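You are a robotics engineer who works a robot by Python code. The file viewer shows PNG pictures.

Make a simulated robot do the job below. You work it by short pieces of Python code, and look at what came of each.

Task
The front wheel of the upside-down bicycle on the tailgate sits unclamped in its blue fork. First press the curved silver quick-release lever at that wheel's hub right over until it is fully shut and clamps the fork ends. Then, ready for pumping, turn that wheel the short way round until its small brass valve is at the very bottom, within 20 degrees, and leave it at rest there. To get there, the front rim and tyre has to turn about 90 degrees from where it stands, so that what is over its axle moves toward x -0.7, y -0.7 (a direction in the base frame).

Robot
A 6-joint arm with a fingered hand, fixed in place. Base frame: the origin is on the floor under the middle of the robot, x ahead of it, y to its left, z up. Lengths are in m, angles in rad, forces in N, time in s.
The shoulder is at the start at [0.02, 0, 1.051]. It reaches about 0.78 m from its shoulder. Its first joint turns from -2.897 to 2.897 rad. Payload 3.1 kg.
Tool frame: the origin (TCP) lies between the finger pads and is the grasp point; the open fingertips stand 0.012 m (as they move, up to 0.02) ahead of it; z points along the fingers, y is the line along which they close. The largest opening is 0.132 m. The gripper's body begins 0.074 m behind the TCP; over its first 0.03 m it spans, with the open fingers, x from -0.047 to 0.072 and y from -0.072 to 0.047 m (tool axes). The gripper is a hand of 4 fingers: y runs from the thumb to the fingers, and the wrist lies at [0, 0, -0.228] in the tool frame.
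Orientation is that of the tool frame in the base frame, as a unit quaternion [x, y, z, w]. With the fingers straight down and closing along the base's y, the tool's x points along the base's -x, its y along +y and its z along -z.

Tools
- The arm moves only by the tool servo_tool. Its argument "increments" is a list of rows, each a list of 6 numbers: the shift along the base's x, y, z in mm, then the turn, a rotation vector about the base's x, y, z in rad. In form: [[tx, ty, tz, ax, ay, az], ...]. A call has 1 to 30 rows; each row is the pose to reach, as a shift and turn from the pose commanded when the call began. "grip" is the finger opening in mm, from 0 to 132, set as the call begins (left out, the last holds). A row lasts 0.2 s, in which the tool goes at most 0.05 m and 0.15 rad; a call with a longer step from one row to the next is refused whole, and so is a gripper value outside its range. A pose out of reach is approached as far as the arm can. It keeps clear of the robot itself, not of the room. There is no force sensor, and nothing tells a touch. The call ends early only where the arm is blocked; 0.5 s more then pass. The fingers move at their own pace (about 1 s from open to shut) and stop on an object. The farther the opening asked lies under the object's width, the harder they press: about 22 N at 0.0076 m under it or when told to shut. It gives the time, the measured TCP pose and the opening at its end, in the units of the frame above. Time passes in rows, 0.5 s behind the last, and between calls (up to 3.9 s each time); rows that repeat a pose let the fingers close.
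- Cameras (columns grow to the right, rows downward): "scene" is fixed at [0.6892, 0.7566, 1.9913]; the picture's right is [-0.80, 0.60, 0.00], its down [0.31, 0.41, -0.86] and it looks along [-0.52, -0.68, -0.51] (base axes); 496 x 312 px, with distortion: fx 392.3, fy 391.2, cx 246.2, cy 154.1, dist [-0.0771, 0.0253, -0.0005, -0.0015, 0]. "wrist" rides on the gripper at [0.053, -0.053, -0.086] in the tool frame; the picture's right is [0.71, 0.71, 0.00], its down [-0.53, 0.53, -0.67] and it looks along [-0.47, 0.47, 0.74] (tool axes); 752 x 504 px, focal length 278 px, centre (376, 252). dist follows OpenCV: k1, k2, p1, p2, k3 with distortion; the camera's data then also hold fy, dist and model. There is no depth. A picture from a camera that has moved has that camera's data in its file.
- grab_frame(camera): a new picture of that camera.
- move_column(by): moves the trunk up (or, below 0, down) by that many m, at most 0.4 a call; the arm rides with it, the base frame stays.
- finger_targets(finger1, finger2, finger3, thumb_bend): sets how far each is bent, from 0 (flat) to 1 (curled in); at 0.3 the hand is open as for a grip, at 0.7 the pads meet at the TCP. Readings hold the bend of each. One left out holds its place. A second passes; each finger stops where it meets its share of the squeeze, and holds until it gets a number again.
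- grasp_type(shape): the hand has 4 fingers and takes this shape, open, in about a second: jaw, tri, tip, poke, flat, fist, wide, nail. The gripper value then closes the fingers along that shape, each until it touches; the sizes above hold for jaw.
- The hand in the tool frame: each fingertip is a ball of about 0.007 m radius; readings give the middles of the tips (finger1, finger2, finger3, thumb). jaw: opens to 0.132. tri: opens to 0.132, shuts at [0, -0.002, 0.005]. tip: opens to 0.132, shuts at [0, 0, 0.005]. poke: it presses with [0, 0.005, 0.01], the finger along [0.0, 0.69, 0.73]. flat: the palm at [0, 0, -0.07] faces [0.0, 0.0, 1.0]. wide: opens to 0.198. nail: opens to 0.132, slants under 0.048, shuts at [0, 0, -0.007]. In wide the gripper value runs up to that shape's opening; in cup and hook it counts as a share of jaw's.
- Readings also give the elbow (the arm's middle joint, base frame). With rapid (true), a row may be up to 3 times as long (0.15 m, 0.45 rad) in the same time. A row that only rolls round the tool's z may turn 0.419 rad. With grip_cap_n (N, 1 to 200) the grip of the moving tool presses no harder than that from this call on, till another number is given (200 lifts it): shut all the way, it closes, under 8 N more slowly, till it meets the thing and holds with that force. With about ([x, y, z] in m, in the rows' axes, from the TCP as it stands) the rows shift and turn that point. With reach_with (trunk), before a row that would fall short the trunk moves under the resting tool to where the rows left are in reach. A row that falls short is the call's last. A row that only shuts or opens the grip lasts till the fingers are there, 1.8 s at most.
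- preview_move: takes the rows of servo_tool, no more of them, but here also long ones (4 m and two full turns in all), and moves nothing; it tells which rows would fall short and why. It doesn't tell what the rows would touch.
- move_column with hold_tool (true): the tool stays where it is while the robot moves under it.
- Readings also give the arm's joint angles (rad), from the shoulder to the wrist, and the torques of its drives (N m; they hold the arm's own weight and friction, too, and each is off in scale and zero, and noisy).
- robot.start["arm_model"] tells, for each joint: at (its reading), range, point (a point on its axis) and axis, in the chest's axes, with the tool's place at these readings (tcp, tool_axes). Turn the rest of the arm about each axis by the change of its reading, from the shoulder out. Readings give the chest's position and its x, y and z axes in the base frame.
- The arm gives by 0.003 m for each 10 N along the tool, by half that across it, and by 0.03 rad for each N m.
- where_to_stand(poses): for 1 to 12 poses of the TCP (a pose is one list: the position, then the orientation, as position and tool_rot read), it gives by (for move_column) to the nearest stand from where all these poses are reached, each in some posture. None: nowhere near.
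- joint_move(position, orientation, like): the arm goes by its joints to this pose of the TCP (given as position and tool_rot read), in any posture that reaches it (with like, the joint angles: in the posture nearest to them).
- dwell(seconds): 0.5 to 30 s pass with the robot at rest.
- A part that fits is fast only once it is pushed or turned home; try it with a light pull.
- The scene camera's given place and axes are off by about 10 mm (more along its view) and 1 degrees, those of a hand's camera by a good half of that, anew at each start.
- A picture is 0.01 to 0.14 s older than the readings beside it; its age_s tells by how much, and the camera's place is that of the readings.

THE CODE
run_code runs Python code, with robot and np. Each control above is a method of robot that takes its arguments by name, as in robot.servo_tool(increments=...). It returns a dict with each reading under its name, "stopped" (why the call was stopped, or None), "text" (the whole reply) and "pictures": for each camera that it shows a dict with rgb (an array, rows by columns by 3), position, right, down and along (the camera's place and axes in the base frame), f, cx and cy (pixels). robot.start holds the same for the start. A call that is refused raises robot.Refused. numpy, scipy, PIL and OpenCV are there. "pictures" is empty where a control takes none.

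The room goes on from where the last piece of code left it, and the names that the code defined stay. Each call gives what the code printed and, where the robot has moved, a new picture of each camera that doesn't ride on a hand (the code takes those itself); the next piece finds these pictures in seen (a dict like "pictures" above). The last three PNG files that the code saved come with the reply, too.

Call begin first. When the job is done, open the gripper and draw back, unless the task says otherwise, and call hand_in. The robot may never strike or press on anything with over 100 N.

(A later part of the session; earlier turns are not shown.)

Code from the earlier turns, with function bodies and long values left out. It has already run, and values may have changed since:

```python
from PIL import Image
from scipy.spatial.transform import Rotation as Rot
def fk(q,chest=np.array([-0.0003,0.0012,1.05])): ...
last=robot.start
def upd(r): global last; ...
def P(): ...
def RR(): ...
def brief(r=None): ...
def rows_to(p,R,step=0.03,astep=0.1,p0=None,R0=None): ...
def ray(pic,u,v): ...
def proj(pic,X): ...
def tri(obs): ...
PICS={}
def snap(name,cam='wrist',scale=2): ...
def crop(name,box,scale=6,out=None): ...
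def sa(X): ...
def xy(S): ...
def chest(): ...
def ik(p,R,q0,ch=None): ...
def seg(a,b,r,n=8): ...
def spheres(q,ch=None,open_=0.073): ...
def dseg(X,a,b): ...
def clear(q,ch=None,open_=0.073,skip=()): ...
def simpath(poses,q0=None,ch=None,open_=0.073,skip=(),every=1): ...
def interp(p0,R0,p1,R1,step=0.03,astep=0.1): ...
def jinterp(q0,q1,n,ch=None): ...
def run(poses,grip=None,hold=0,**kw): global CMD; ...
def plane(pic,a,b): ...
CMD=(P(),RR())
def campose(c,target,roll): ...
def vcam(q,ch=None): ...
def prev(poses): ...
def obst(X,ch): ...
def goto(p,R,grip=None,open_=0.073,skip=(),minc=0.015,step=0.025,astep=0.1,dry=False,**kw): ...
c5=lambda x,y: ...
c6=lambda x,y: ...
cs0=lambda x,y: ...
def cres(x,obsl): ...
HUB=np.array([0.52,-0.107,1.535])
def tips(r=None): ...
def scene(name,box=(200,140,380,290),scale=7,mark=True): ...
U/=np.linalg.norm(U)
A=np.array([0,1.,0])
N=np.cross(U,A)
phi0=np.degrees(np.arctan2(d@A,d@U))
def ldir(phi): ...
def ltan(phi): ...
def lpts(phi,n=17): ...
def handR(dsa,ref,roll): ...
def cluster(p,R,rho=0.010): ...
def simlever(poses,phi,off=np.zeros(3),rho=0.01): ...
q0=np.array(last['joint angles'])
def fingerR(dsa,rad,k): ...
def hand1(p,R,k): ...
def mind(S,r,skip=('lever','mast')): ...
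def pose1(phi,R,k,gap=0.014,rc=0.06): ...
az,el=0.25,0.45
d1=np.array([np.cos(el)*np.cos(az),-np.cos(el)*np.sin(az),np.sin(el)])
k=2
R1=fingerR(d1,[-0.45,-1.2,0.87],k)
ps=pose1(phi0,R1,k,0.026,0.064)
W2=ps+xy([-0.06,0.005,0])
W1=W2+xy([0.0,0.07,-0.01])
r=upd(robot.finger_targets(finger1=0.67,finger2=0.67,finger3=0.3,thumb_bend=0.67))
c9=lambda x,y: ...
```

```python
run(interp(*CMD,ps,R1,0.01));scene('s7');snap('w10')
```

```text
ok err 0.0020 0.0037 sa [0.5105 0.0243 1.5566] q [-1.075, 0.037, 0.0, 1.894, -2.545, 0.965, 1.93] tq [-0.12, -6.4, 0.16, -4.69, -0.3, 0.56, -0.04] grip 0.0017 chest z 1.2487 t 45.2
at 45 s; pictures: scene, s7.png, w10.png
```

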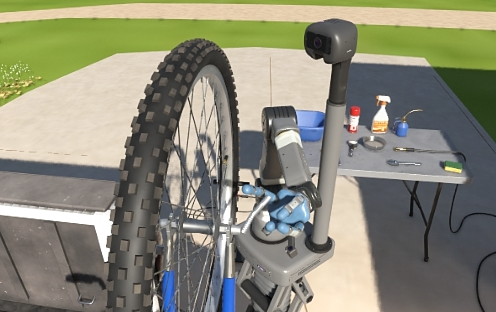

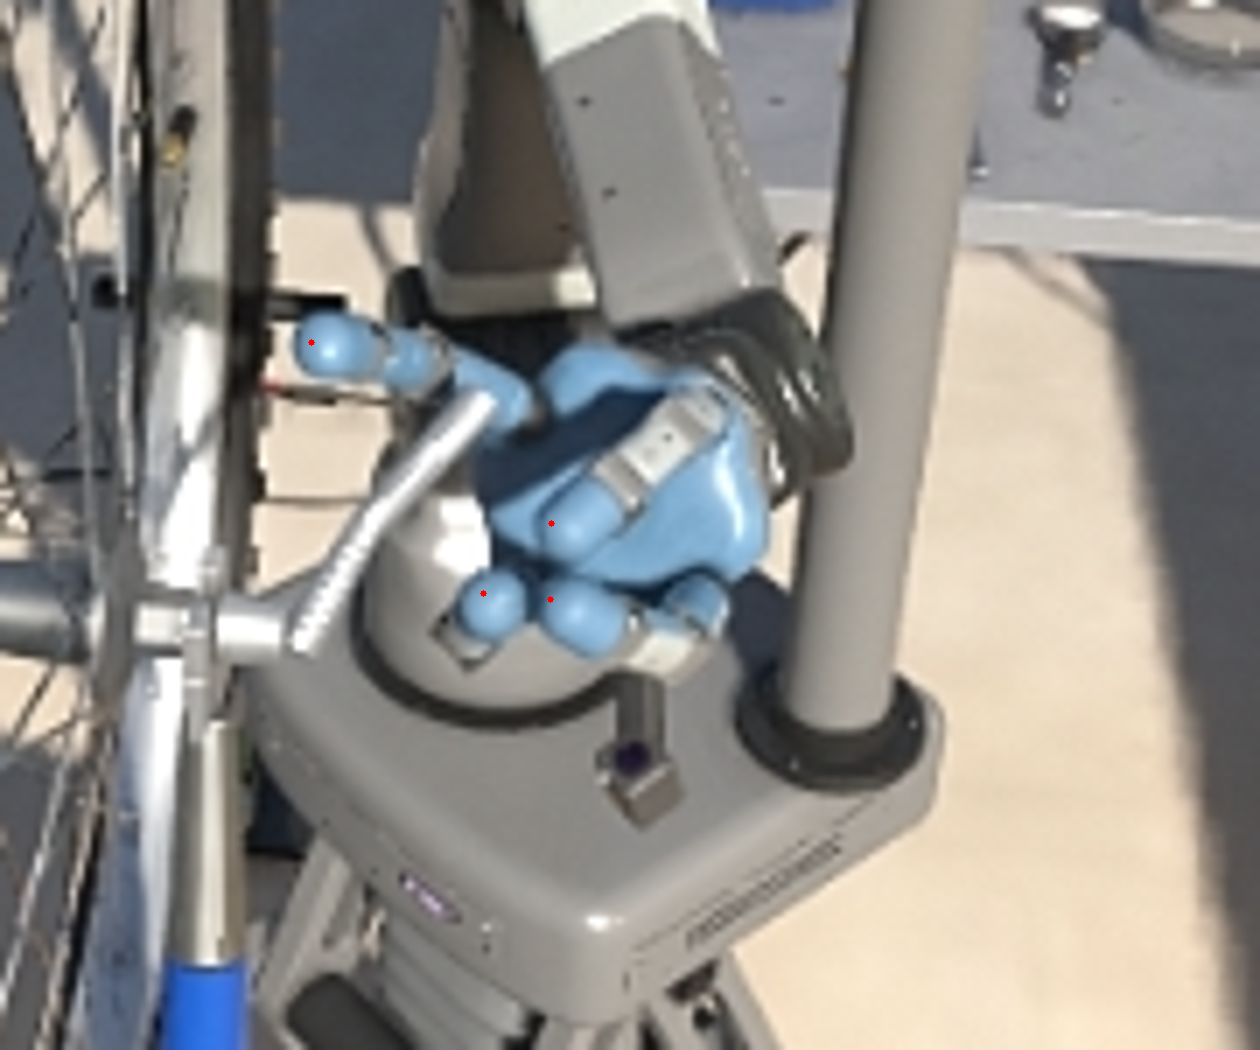

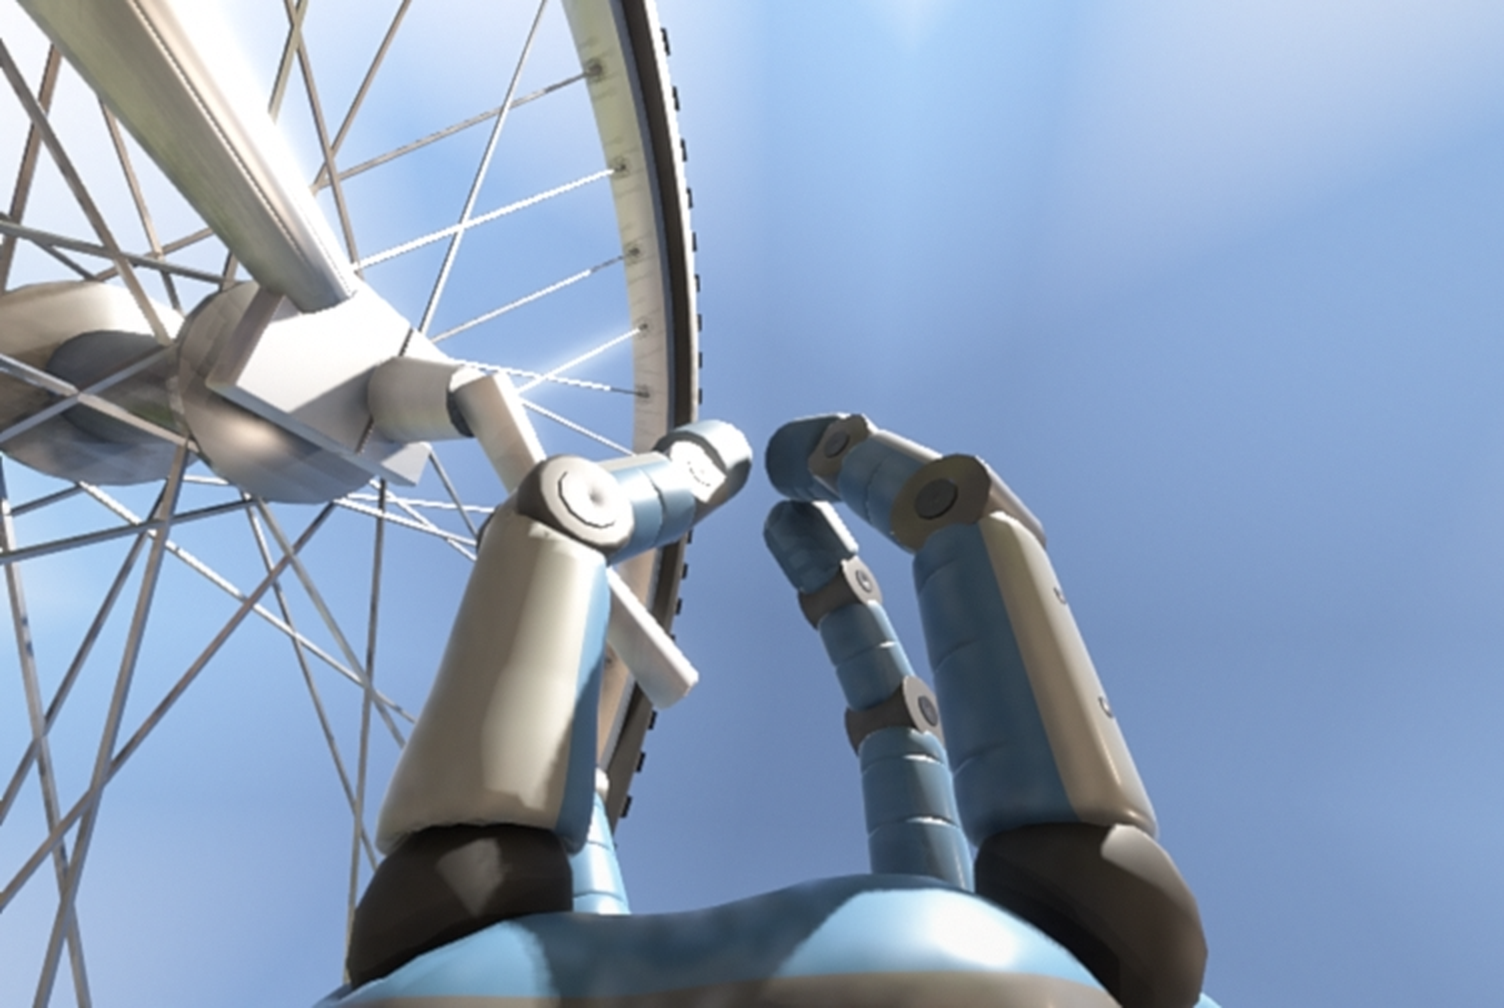

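```python
print(last['joint torques'])
poses=[(pose1(phi0,R1,k,0.022,0.058),R1)]+[(pose1(f_,R1,k,0.014,0.057),R1) for f_ in np.arange(146,119,-3)]
run(poses);print(sa(P()-CMD[0]),last['bend']);scene('s8');snap('w11')
```

```text
[-0.12, -6.4, 0.16, -4.69, -0.3, 0.56, -0.04]
ok err 0.0019 0.0026 sa [0.5279 0.0519 1.5407] q [-1.138, 0.143, 0.0, 1.822, -2.505, 1.028, 1.897] tq [-0.57, -6.24, 0.17, -4.98, -0.32, 0.51, -0.07] grip 0.0017 chest z 1.2487 t 47.6
[-0.0002 -0.0009  0.0017] [0.67, 0.67, 0.29, 0.67]
at 48 s; pictures: scene, s8.png, w11.png
```

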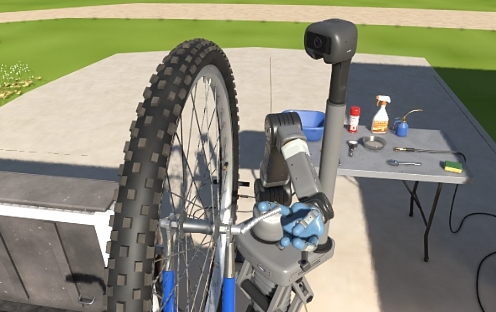

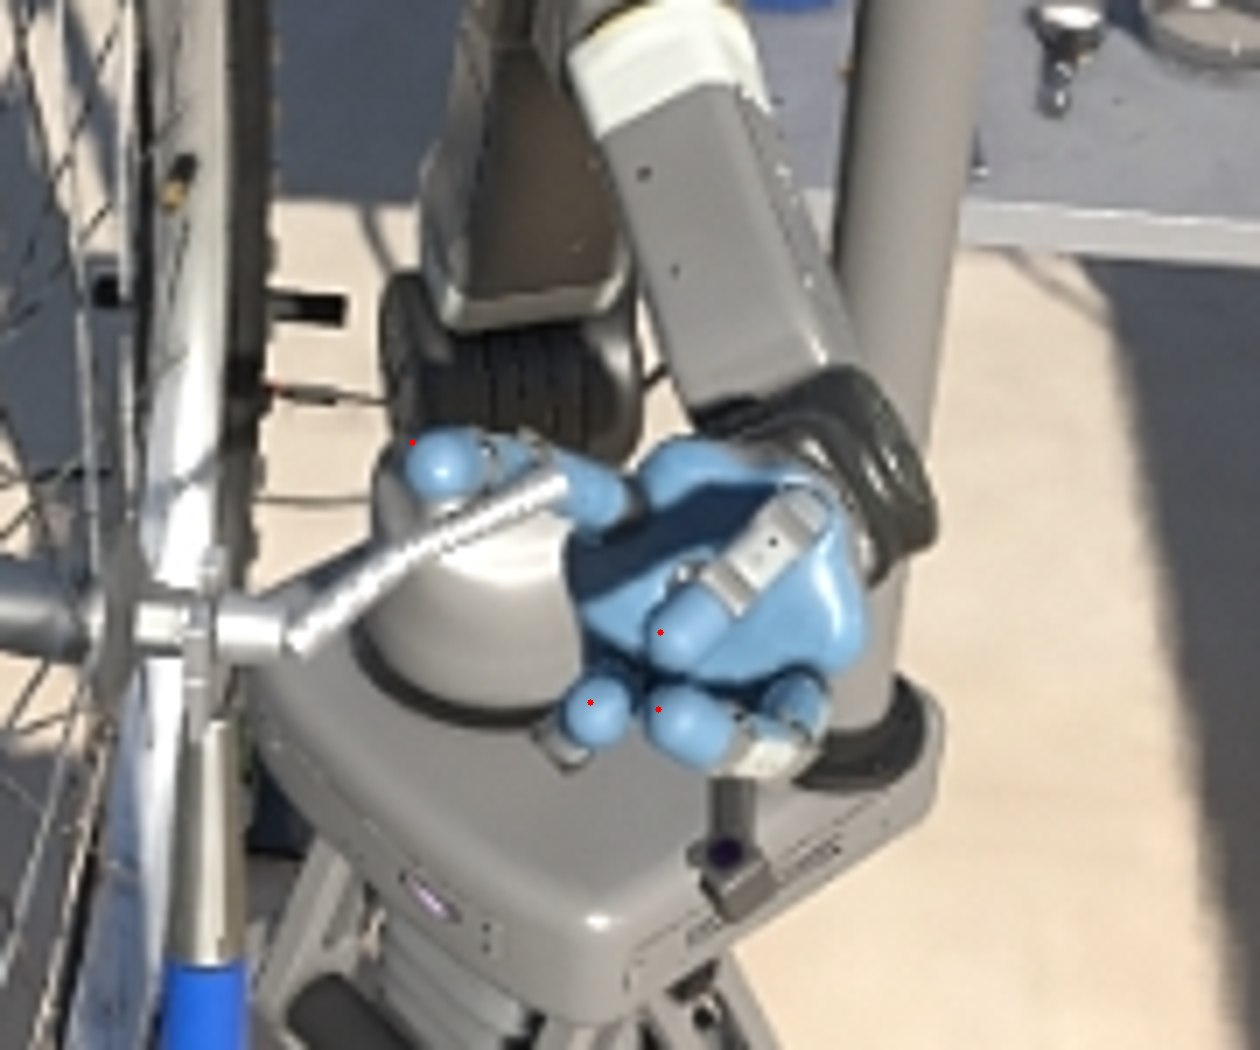

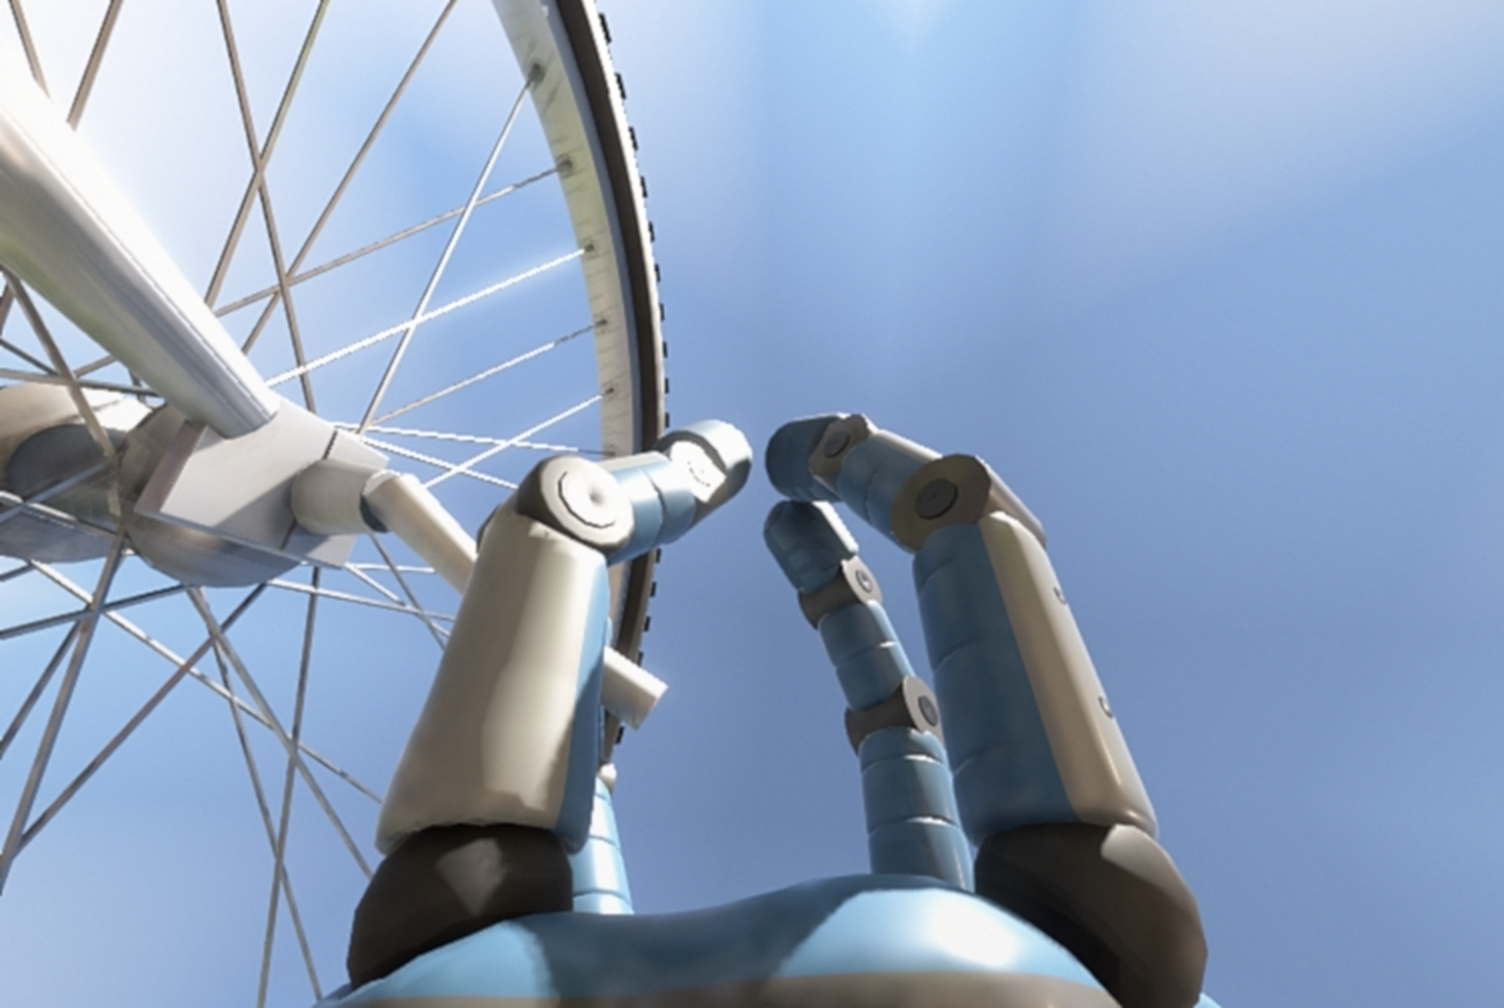

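```python
PIV=np.array([0.5225,-0.034,1.538]);LL=0.079
poses=[(pose1(f_,R1,k,0.014,0.057),R1) for f_ in np.arange(118,84,-3)]
run(poses);print(sa(P()-CMD[0]),last['bend']);scene('s9');snap('w12')
```

```text
ok err 0.0014 0.0063 sa [0.5556 0.073  1.5173] q [-1.166, 0.278, 0.0, 1.731, -2.496, 1.077, 1.904] tq [0.13, -8.38, 0.26, -4.51, -0.39, 0.52, 0.0] grip 0.0017 chest z 1.2493 t 50.9
[ 0.0007 -0.0002  0.0012] [0.67, 0.67, 0.29, 0.67]
at 53 s; pictures: scene, s9.png, w12.png
```

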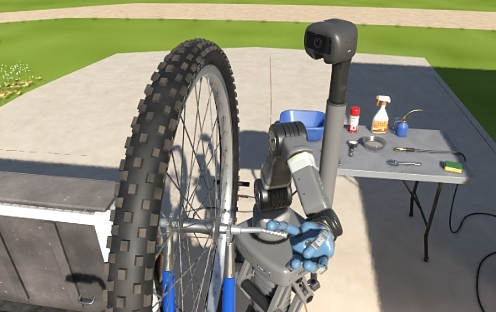

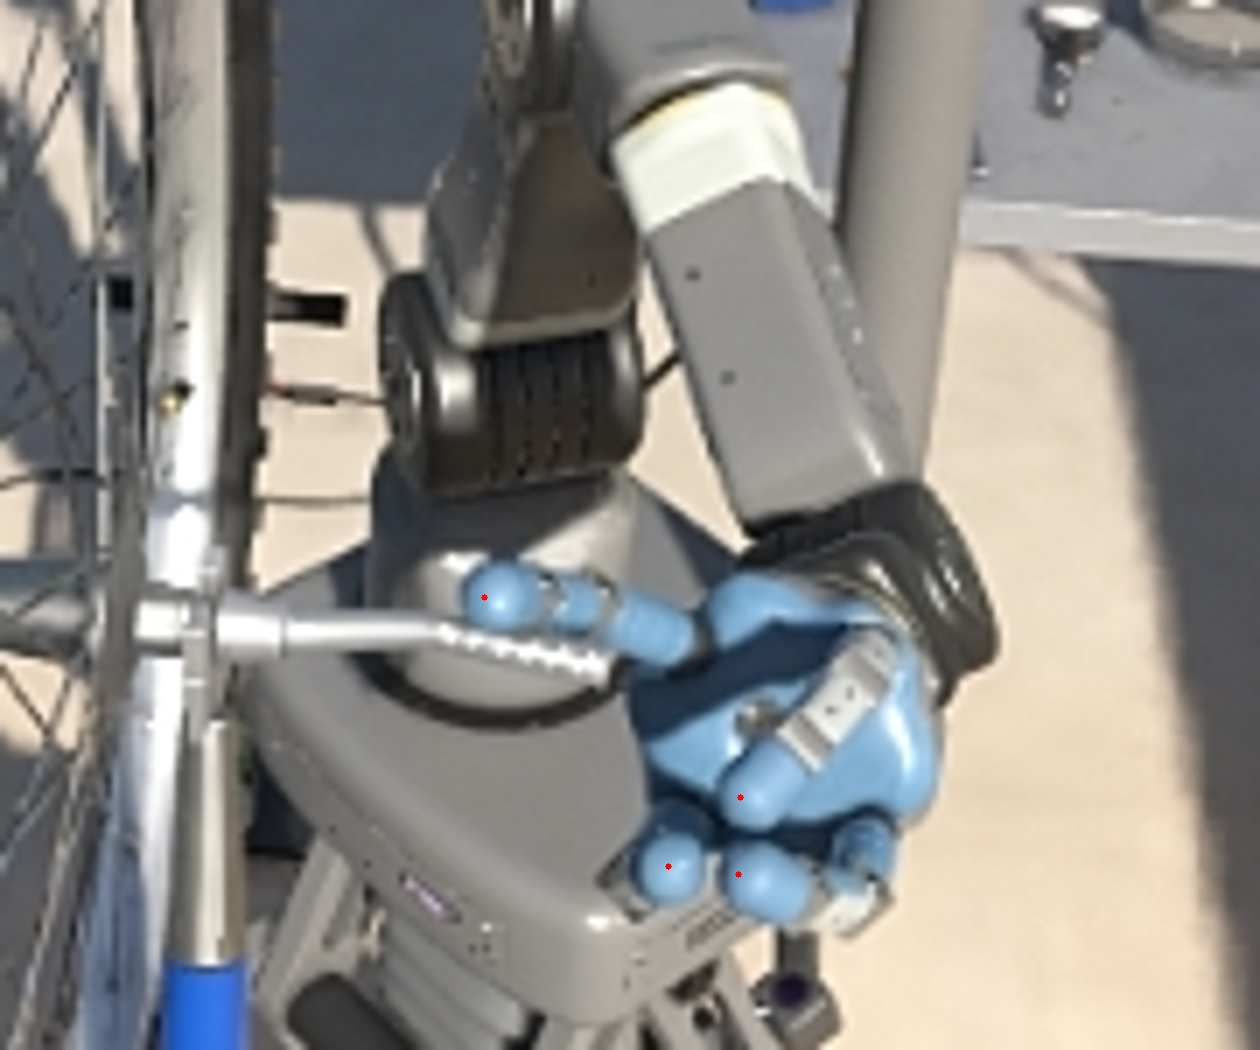

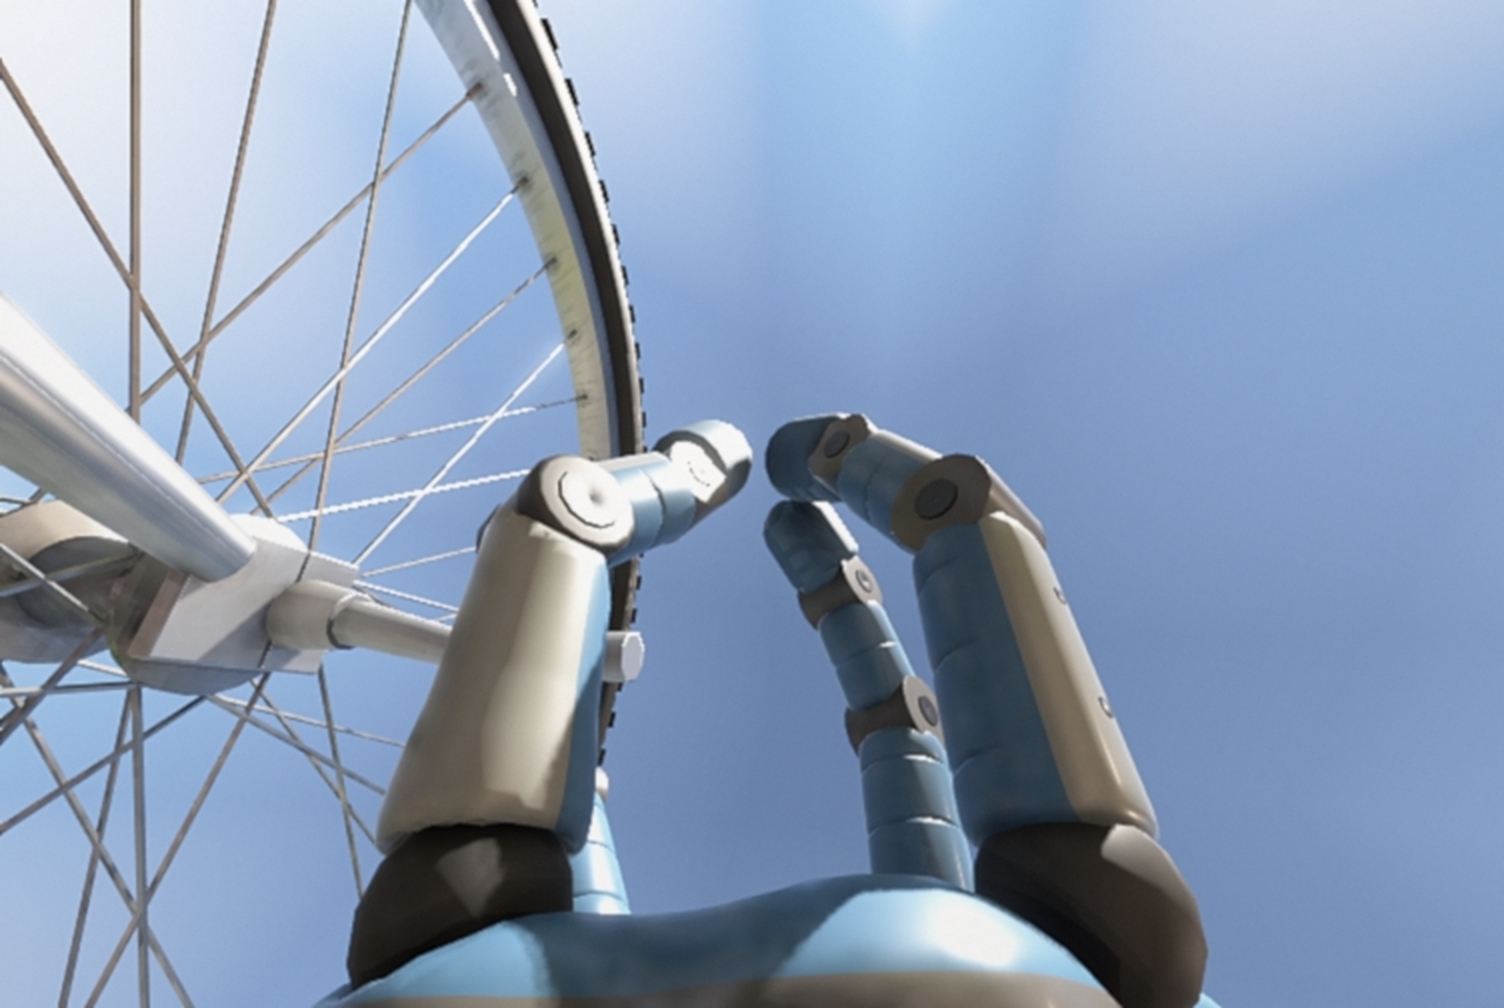

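```python
def valve_ang(pic,u,v):
    o,d=ray(pic,u-2.2,v-0.5);o=sa(o);d=sa(d)
    # ray against the circle r=0.25 in the (s,z) plane, far root
    oc=(o-HUB)[[0,2]];dd=d[[0,2]];a=dd@dd;b=2*oc@dd;c=oc@oc-0.25**2
    t=(-b+np.sqrt(b*b-4*a*c))/(2*a);X=o+t*d-HUB
    return round(np.degrees(np.arctan2(-X[2],-X[0])),1),(X+HUB).round(3)
for nm,(x,y) in {'s1':(183,110),'s4':(183,115),'s7':(183,118),'s8':(183,167),'s9':(181,390)}.items():
    print(nm,valve_ang(PICS['s0'],200+x/7-0.5,140+y/7-0.5))
PICS['seen']=seen['scene'];crop('seen',(200,140,380,290),7)
```

```text
s1 (np.float64(1.3), array([ 0.27 , -0.109,  1.529]))
s4 (np.float64(1.7), array([ 0.27 , -0.109,  1.527]))
s7 (np.float64(2.0), array([ 0.27 , -0.109,  1.526]))
s8 (np.float64(6.2), array([ 0.271, -0.109,  1.508]))
s9 (np.float64(24.4), array([ 0.292, -0.109,  1.432]))
at 53 s; pictures: seen_c.png
```

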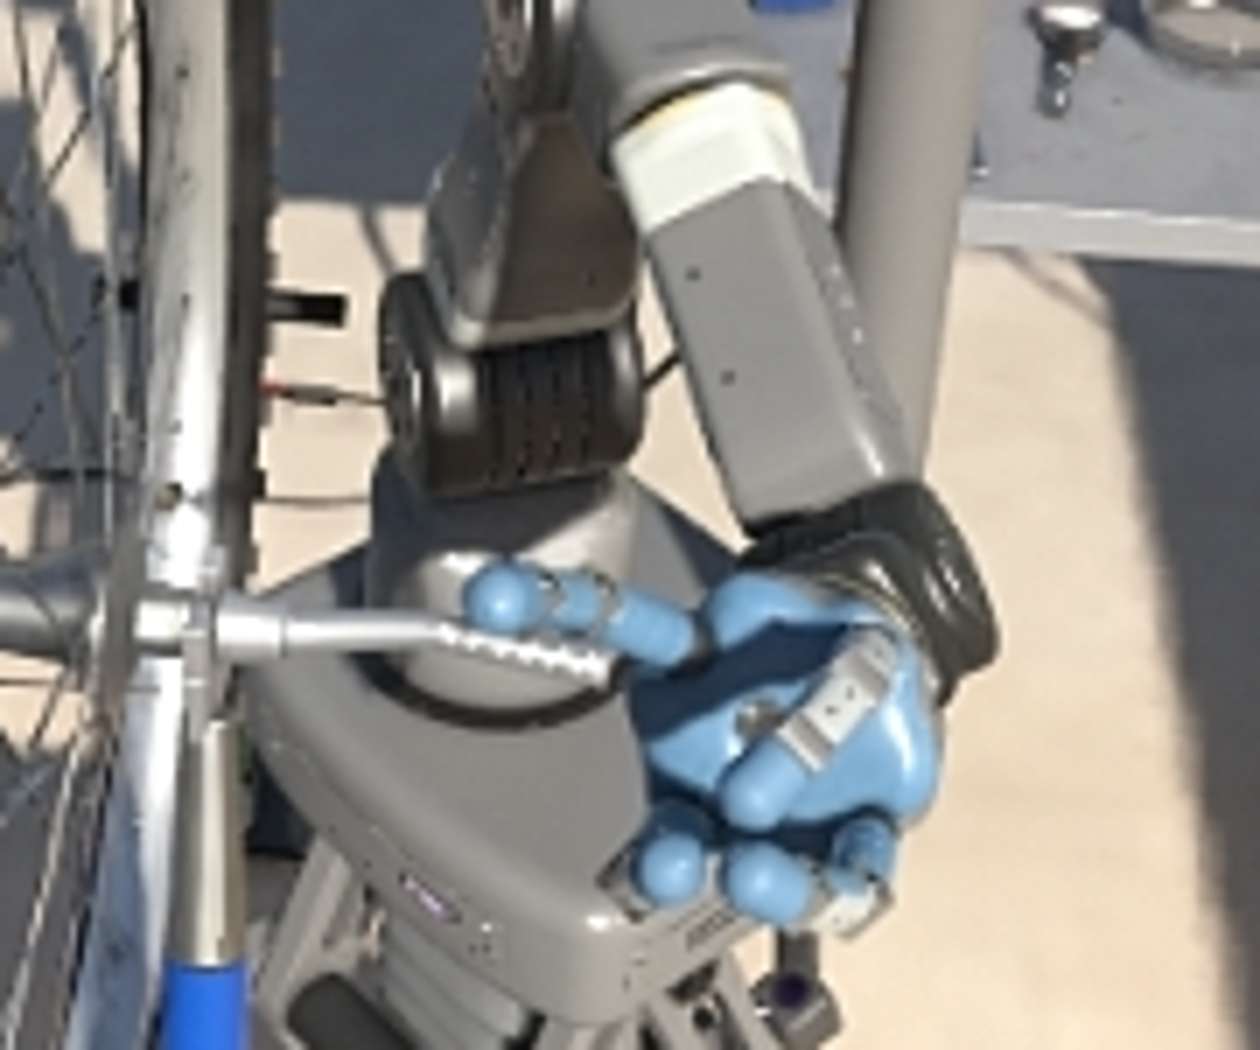

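```python
def Rphi(phi,f=0.6):
    # turn with the lever about its hinge axis
    ax=np.cross(xy(ldir(90)),xy(ltan(90)))
    return Rot.from_rotvec(ax*np.radians(85-phi)*f)*R1
q=np.array(last['joint angles']);ok=True
for f_ in (75,65,55,45,35,25,15,5):
    R=Rphi(f_);p=pose1(f_,R,k,0.014,0.058);q,e=ik(p,R,q);E,O=hand1(p,R,k)
    print(f_,sa(p),q.round(2),round(e,3),clear(q,None,0.01,('mast','fing','lever'))[0],mind(E,0.008),mind(O,0.009))
    if f_>=55 and (e>0.002 or mind(O,0.009)[0]<0.02): ok=False
if ok:
    poses=[(pose1(f_,Rphi(f_),k,0.014,0.058),Rphi(f_)) for f_ in np.arange(82,54,-3)]
    run(poses);print(sa(P()-CMD[0]),last['bend']);scene('s10');snap('w13')
```

```text
75 [0.5666 0.0696 1.506 ] [-1.17  0.36  0.    1.68 -2.48  1.14  1.82] 0.0 (0.074, 'upper', 'tyre') (0.052, 'fork') (0.083, 'fork')
65 [0.5777 0.0629 1.4964] [-1.15  0.43  0.    1.63 -2.47  1.19  1.74] 0.0 (0.071, 'upper', 'tyre') (0.051, 'fork') (0.077, 'fork')
55 [0.5881 0.0538 1.4874] [-1.14  0.5   0.    1.57 -2.47  1.23  1.66] 0.0 (0.068, 'upper', 'tyre') (0.051, 'fork') (0.069, 'fork')
45 [0.5975 0.0428 1.4793] [-1.11  0.56  0.    1.52 -2.48  1.27  1.59] 0.0 (0.063, 'cam', 'fork') (0.049, 'fork') (0.062, 'fork')
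35 [0.6057 0.0298 1.4722] [-1.09  0.62  0.    1.47 -2.49  1.31  1.51] 0.0 (0.048, 'cam', 'fork') (0.047, 'fork') (0.053, 'fork')
25 [0.6125 0.0153 1.4664] [-1.06  0.68  0.    1.42 -2.51  1.34  1.44] 0.0 (0.033, 'cam', 'fork') (0.043, 'fork') (0.043, 'fork')
15 [ 0.6176 -0.0005  1.4619] [-1.02  0.73  0.    1.37 -2.53  1.38  1.37] 0.0 (0.018, 'cam', 'fork') (0.039, 'fork') (0.032, 'fork')
5 [ 0.621  -0.0173  1.459 ] [-0.99  0.77  0.    1.33 -2.55  1.4   1.31] 0.0 (0.005, 'cam', 'fork') (0.033, 'fork') (0.02, 'fork')
ok err 0.0013 0.0066 sa [0.5892 0.0534 1.488 ] q [-1.131, 0.487, 0.0, 1.573, -2.477, 1.222, 1.655] tq [-0.07, -9.41, 0.26, -4.49, -0.41, 0.55, 0.01] grip 0.0017 chest z 1.2493 t 56.3
[ 0.0011 -0.0005  0.0006] [0.67, 0.67, 0.31, 0.67]
at 56 s; pictures: scene, s10.png, w13.png
```

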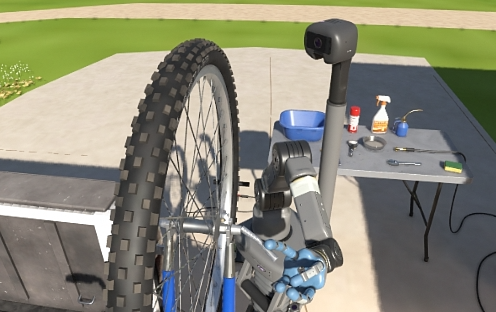

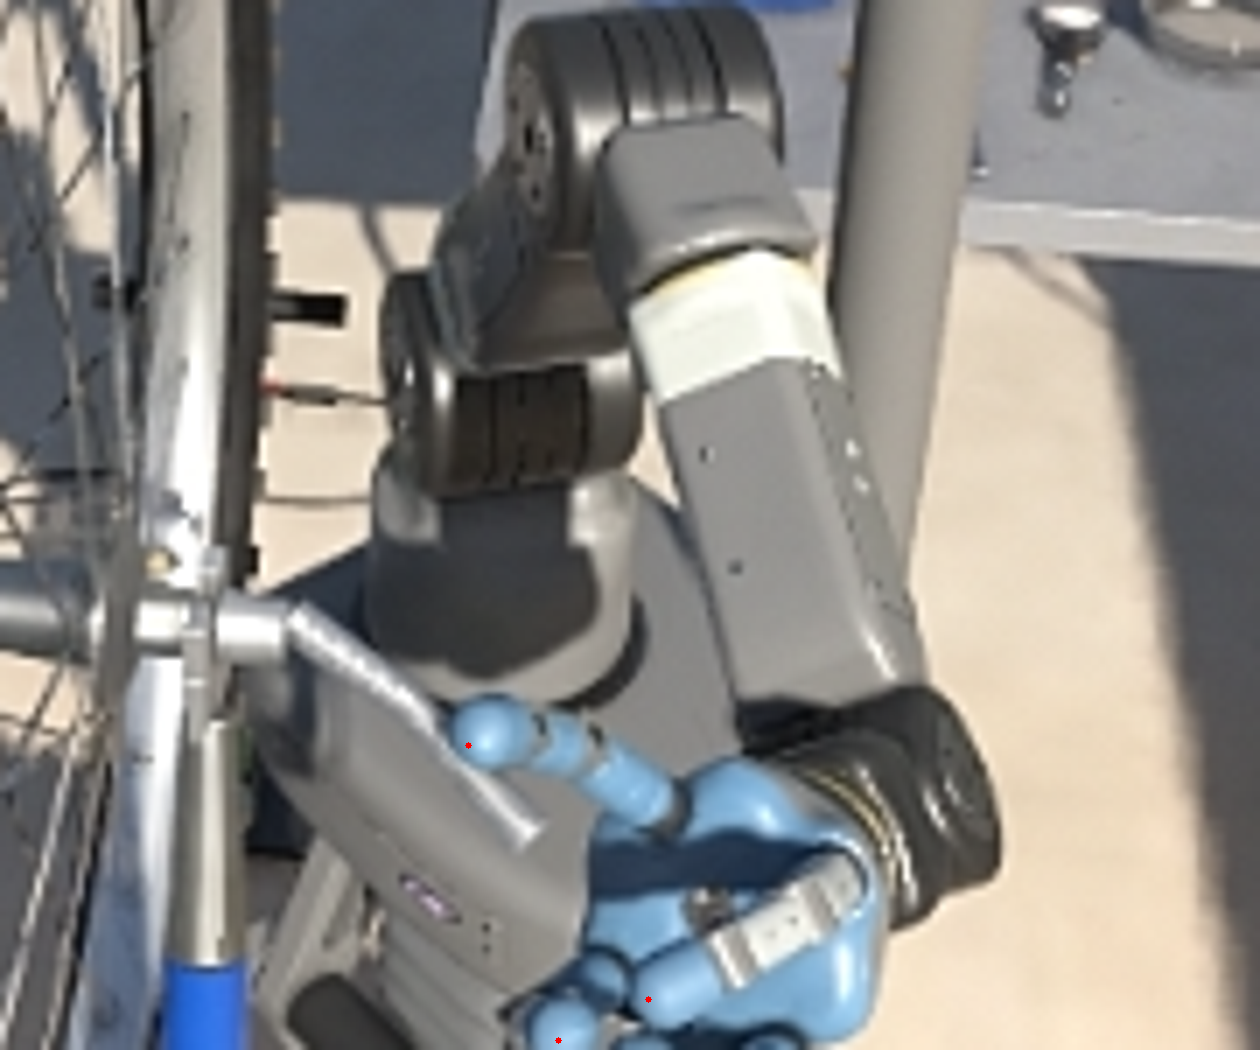

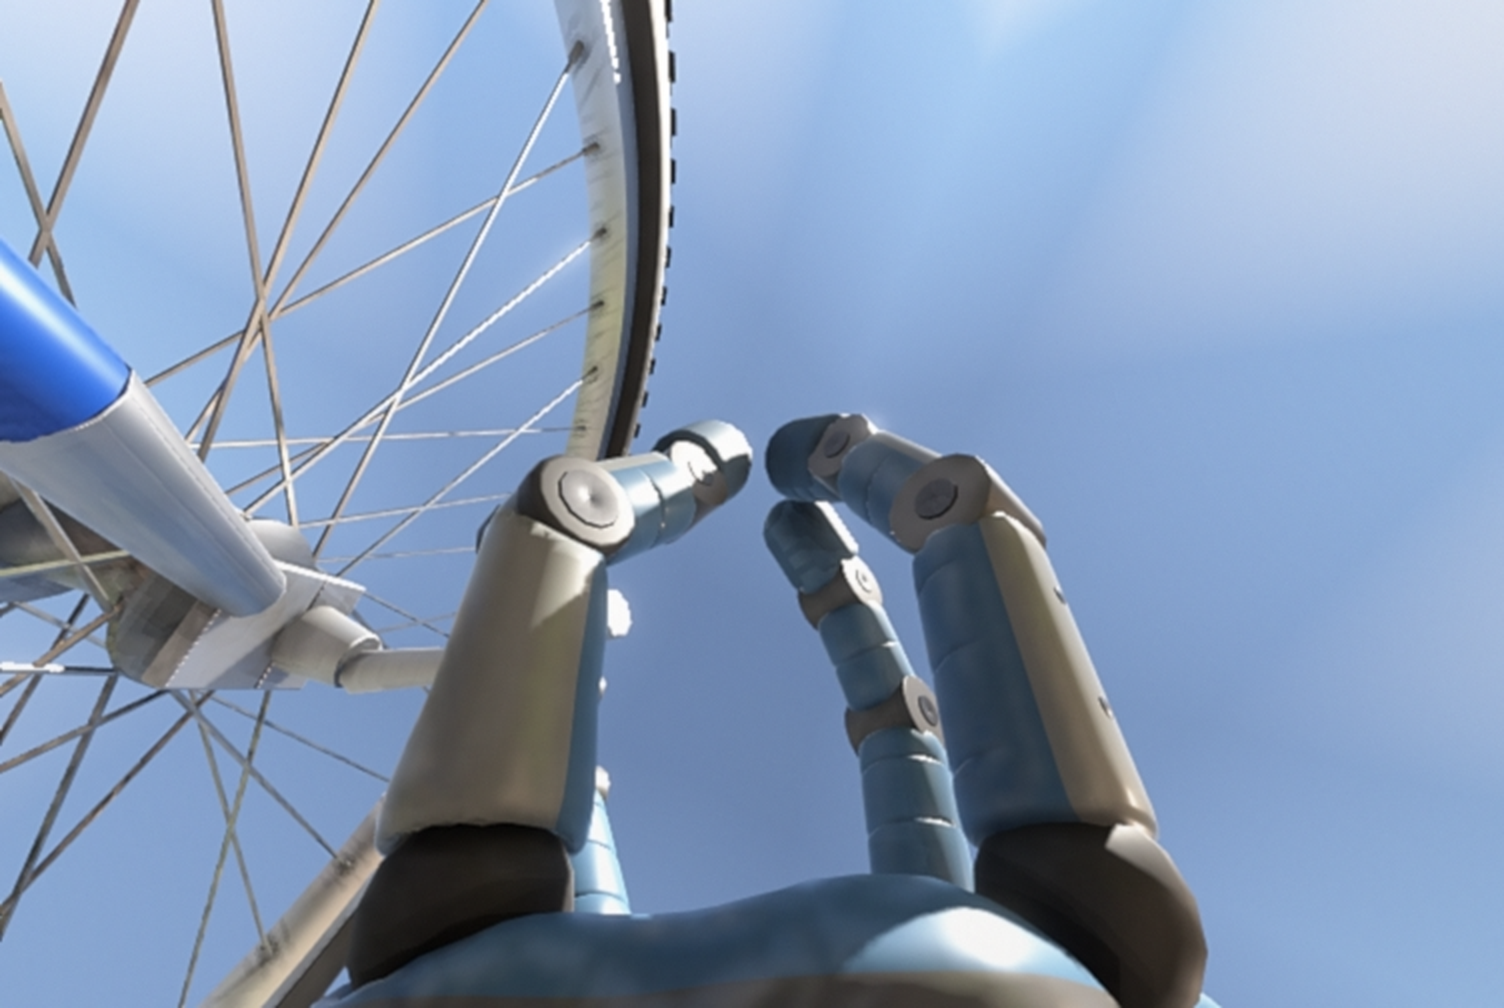

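```python
SO=np.array([2.2,0.9])
def sc(name,x,y,box=(200,140),s=7): return (PICS[name],box[0]+x/s-0.5-SO[0],box[1]+y/s-0.5-SO[1])
def wr(name,x,y): return (PICS[name],x/2-0.25,y/2-0.25)
def lev(X):
    d=sa(X)-PIV; return 'r %.4f phi %.1f n %.4f'%(np.hypot(d@U,d@A),np.degrees(np.arctan2(d@A,d@U)),d@N)
for obs in ([sc('s7',487,395),wr('w10',679,690)],[sc('s8',568,484),wr('w11',650,703)],[sc('s9',608,668),wr('w12',632,655)],[sc('s10',532,838),wr('w13',616,612)]):
    X,e=tri(obs);print(sa(X),lev(X),e)
X,e=tri([wr('w10',474,402),wr('w11',385,500),wr('w12',345,620),wr('w13',358,665),wr('w9',332,231)]);print('cam end',sa(X),e)
print(valve_ang(PICS['s0'],200+165/7-0.5,140+555/7-0.5))
```

```text
[0.4718 0.0089 1.5773] r 0.0771 phi 146.2 n -0.0034 [array([ 0.6, -0.2]), array([-2.3, -1.2])]
[0.4866 0.0304 1.5629] r 0.0776 phi 124.0 n -0.0046 [array([ 0.3, -0.1]), array([-1.2, -0.7])]
[0.5215 0.0447 1.5361] r 0.0787 phi 89.6 n -0.0021 [array([ 1. , -0.5]), array([-3.5, -2.2])]
[0.5585 0.0303 1.514 ] r 0.0773 phi 56.2 n 0.0054 [array([ 1.1, -0.3]), array([-3. , -2.7])]
cam end [ 0.5189 -0.0335  1.5395] [array([-2.4,  0.2]), array([0.5, 2.9]), array([ 3.6, -0.4]), array([-3.9, -0.3]), array([ 1.7, -2.5])]
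(np.float64(37.3), array([ 0.321, -0.11 ,  1.383]))
at 56 s; pictures: none, as the robot has not moved
```

```python
def pose1b(f_): 
    R=Rphi(f_,0.8) if f_<=55 else Rphi(f_)
    R=Rot.from_rotvec(np.cross(xy(ldir(90)),xy(ltan(90)))*np.radians(18+(55-f_)*0.8))*R1
    return pose1(f_,R,k,0.014,0.060)+xy(N*0.007),R
for seq in ([57,55,52,49,46],[43,40,37]):
    run([pose1b(f_) for f_ in seq]);print(sa(P()-CMD[0]),last['bend'],last['fingertips'][2])
    if last['bend'][2]>0.34 or np.linalg.norm(P()-CMD[0])>0.004: break
scene('s11',box=(200,160,380,310));snap('w14')
```

```text
ok err 0.0009 0.0096 sa [0.6035 0.0428 1.4843] q [-1.108, 0.569, 0.0, 1.471, -2.47, 1.243, 1.543] tq [-0.01, -10.54, 0.35, -4.47, -0.3, 0.49, 0.03] grip 0.0017 chest z 1.2493 t 57.8
[ 0.0007 -0.0006  0.0003] [0.67, 0.67, 0.3, 0.67] [-0.0733, 0.0001, 0.0049]
ok err 0.0021 0.0039 sa [0.6114 0.0279 1.4783] q [-1.082, 0.639, 0.0, 1.412, -2.489, 1.297, 1.456] tq [-0.36, -10.46, 0.22, -4.84, -0.35, 0.52, -0.05] grip 0.0017 chest z 1.2493 t 59.5
[ 0.0006 -0.0016  0.0012] [0.67, 0.67, 0.3, 0.67] [-0.0733, 0.0001, 0.0049]
at 60 s; pictures: scene, s11.png, w14.png
```

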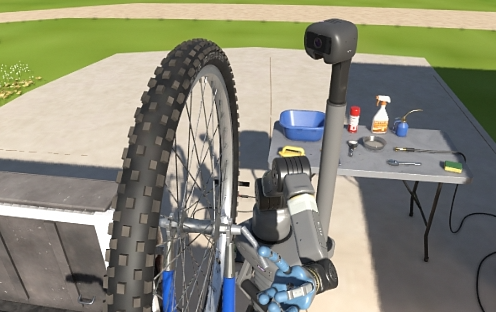

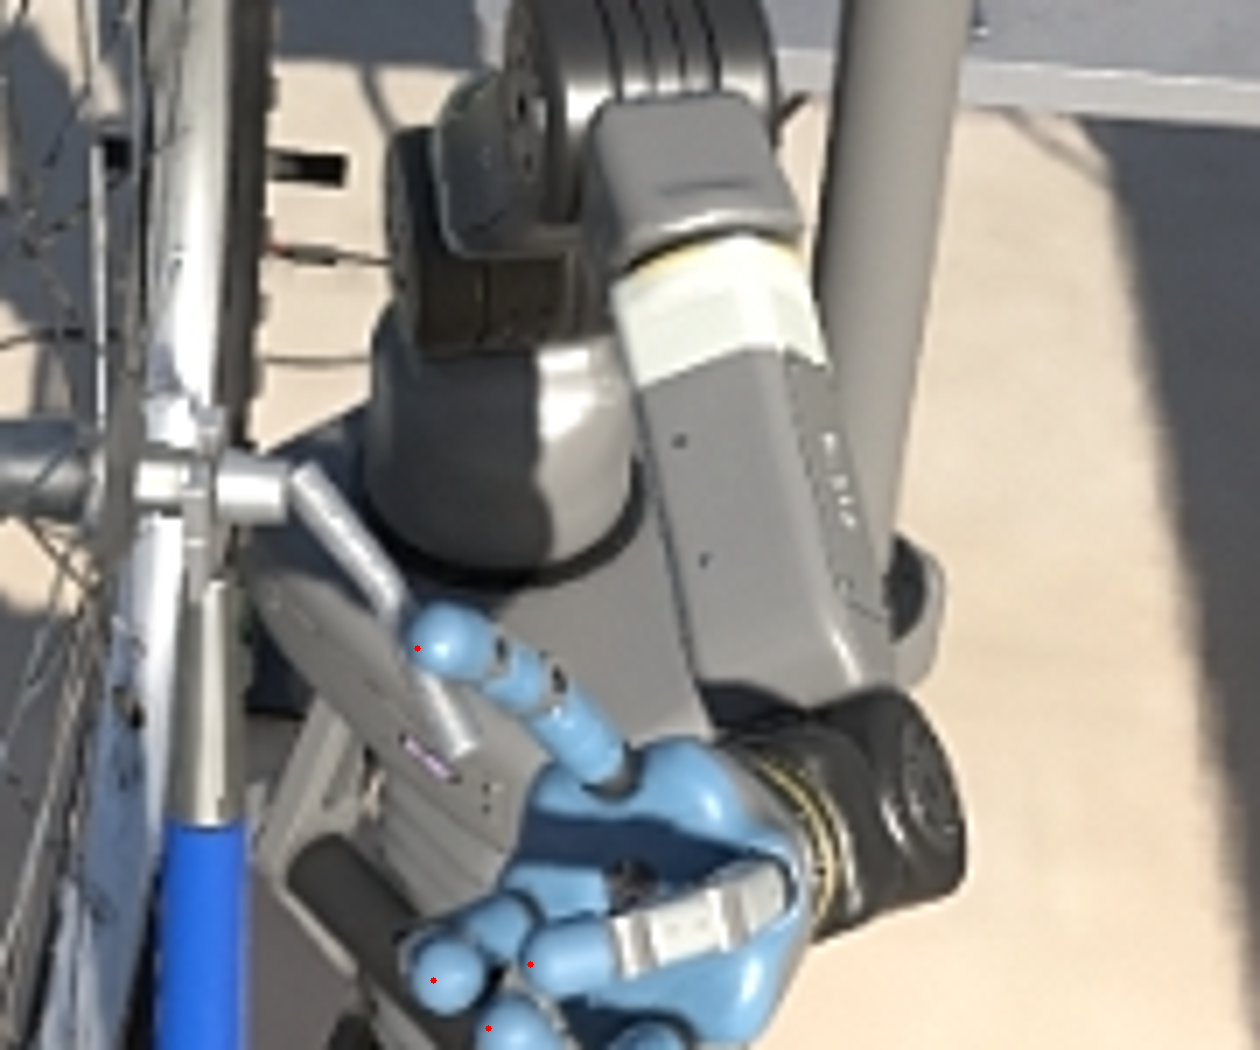

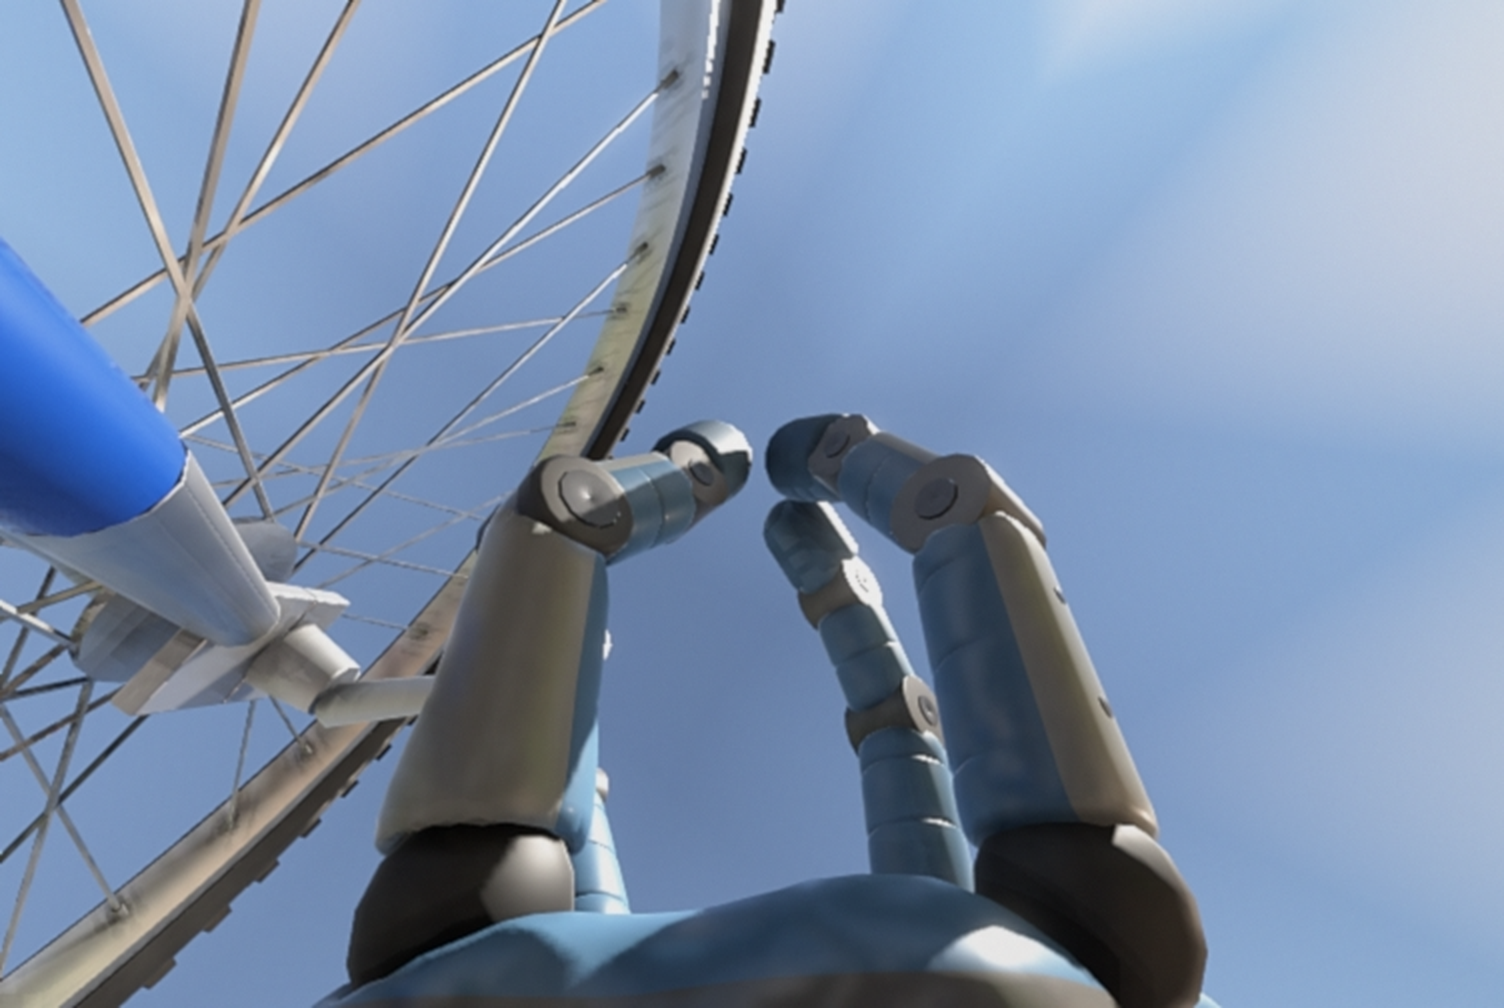

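```python
PICS['seen2']=seen['scene']
ims=[]
for nm in ('s9','seen','s10','s11','seen2'):
    im=Image.fromarray(PICS[nm]['rgb']).crop((200,170,245,312)).resize((45*7,142*7),Image.BICUBIC);ims.append(np.array(im))
Image.fromarray(np.hstack(ims)).save('cmp.png')
print(valve_ang(PICS['s0'],200+133/7-0.5,160+720/7-0.5))
```

```text
(np.float64(60.7), array([ 0.398, -0.108,  1.317]))
at 60 s; pictures: cmp.png
```

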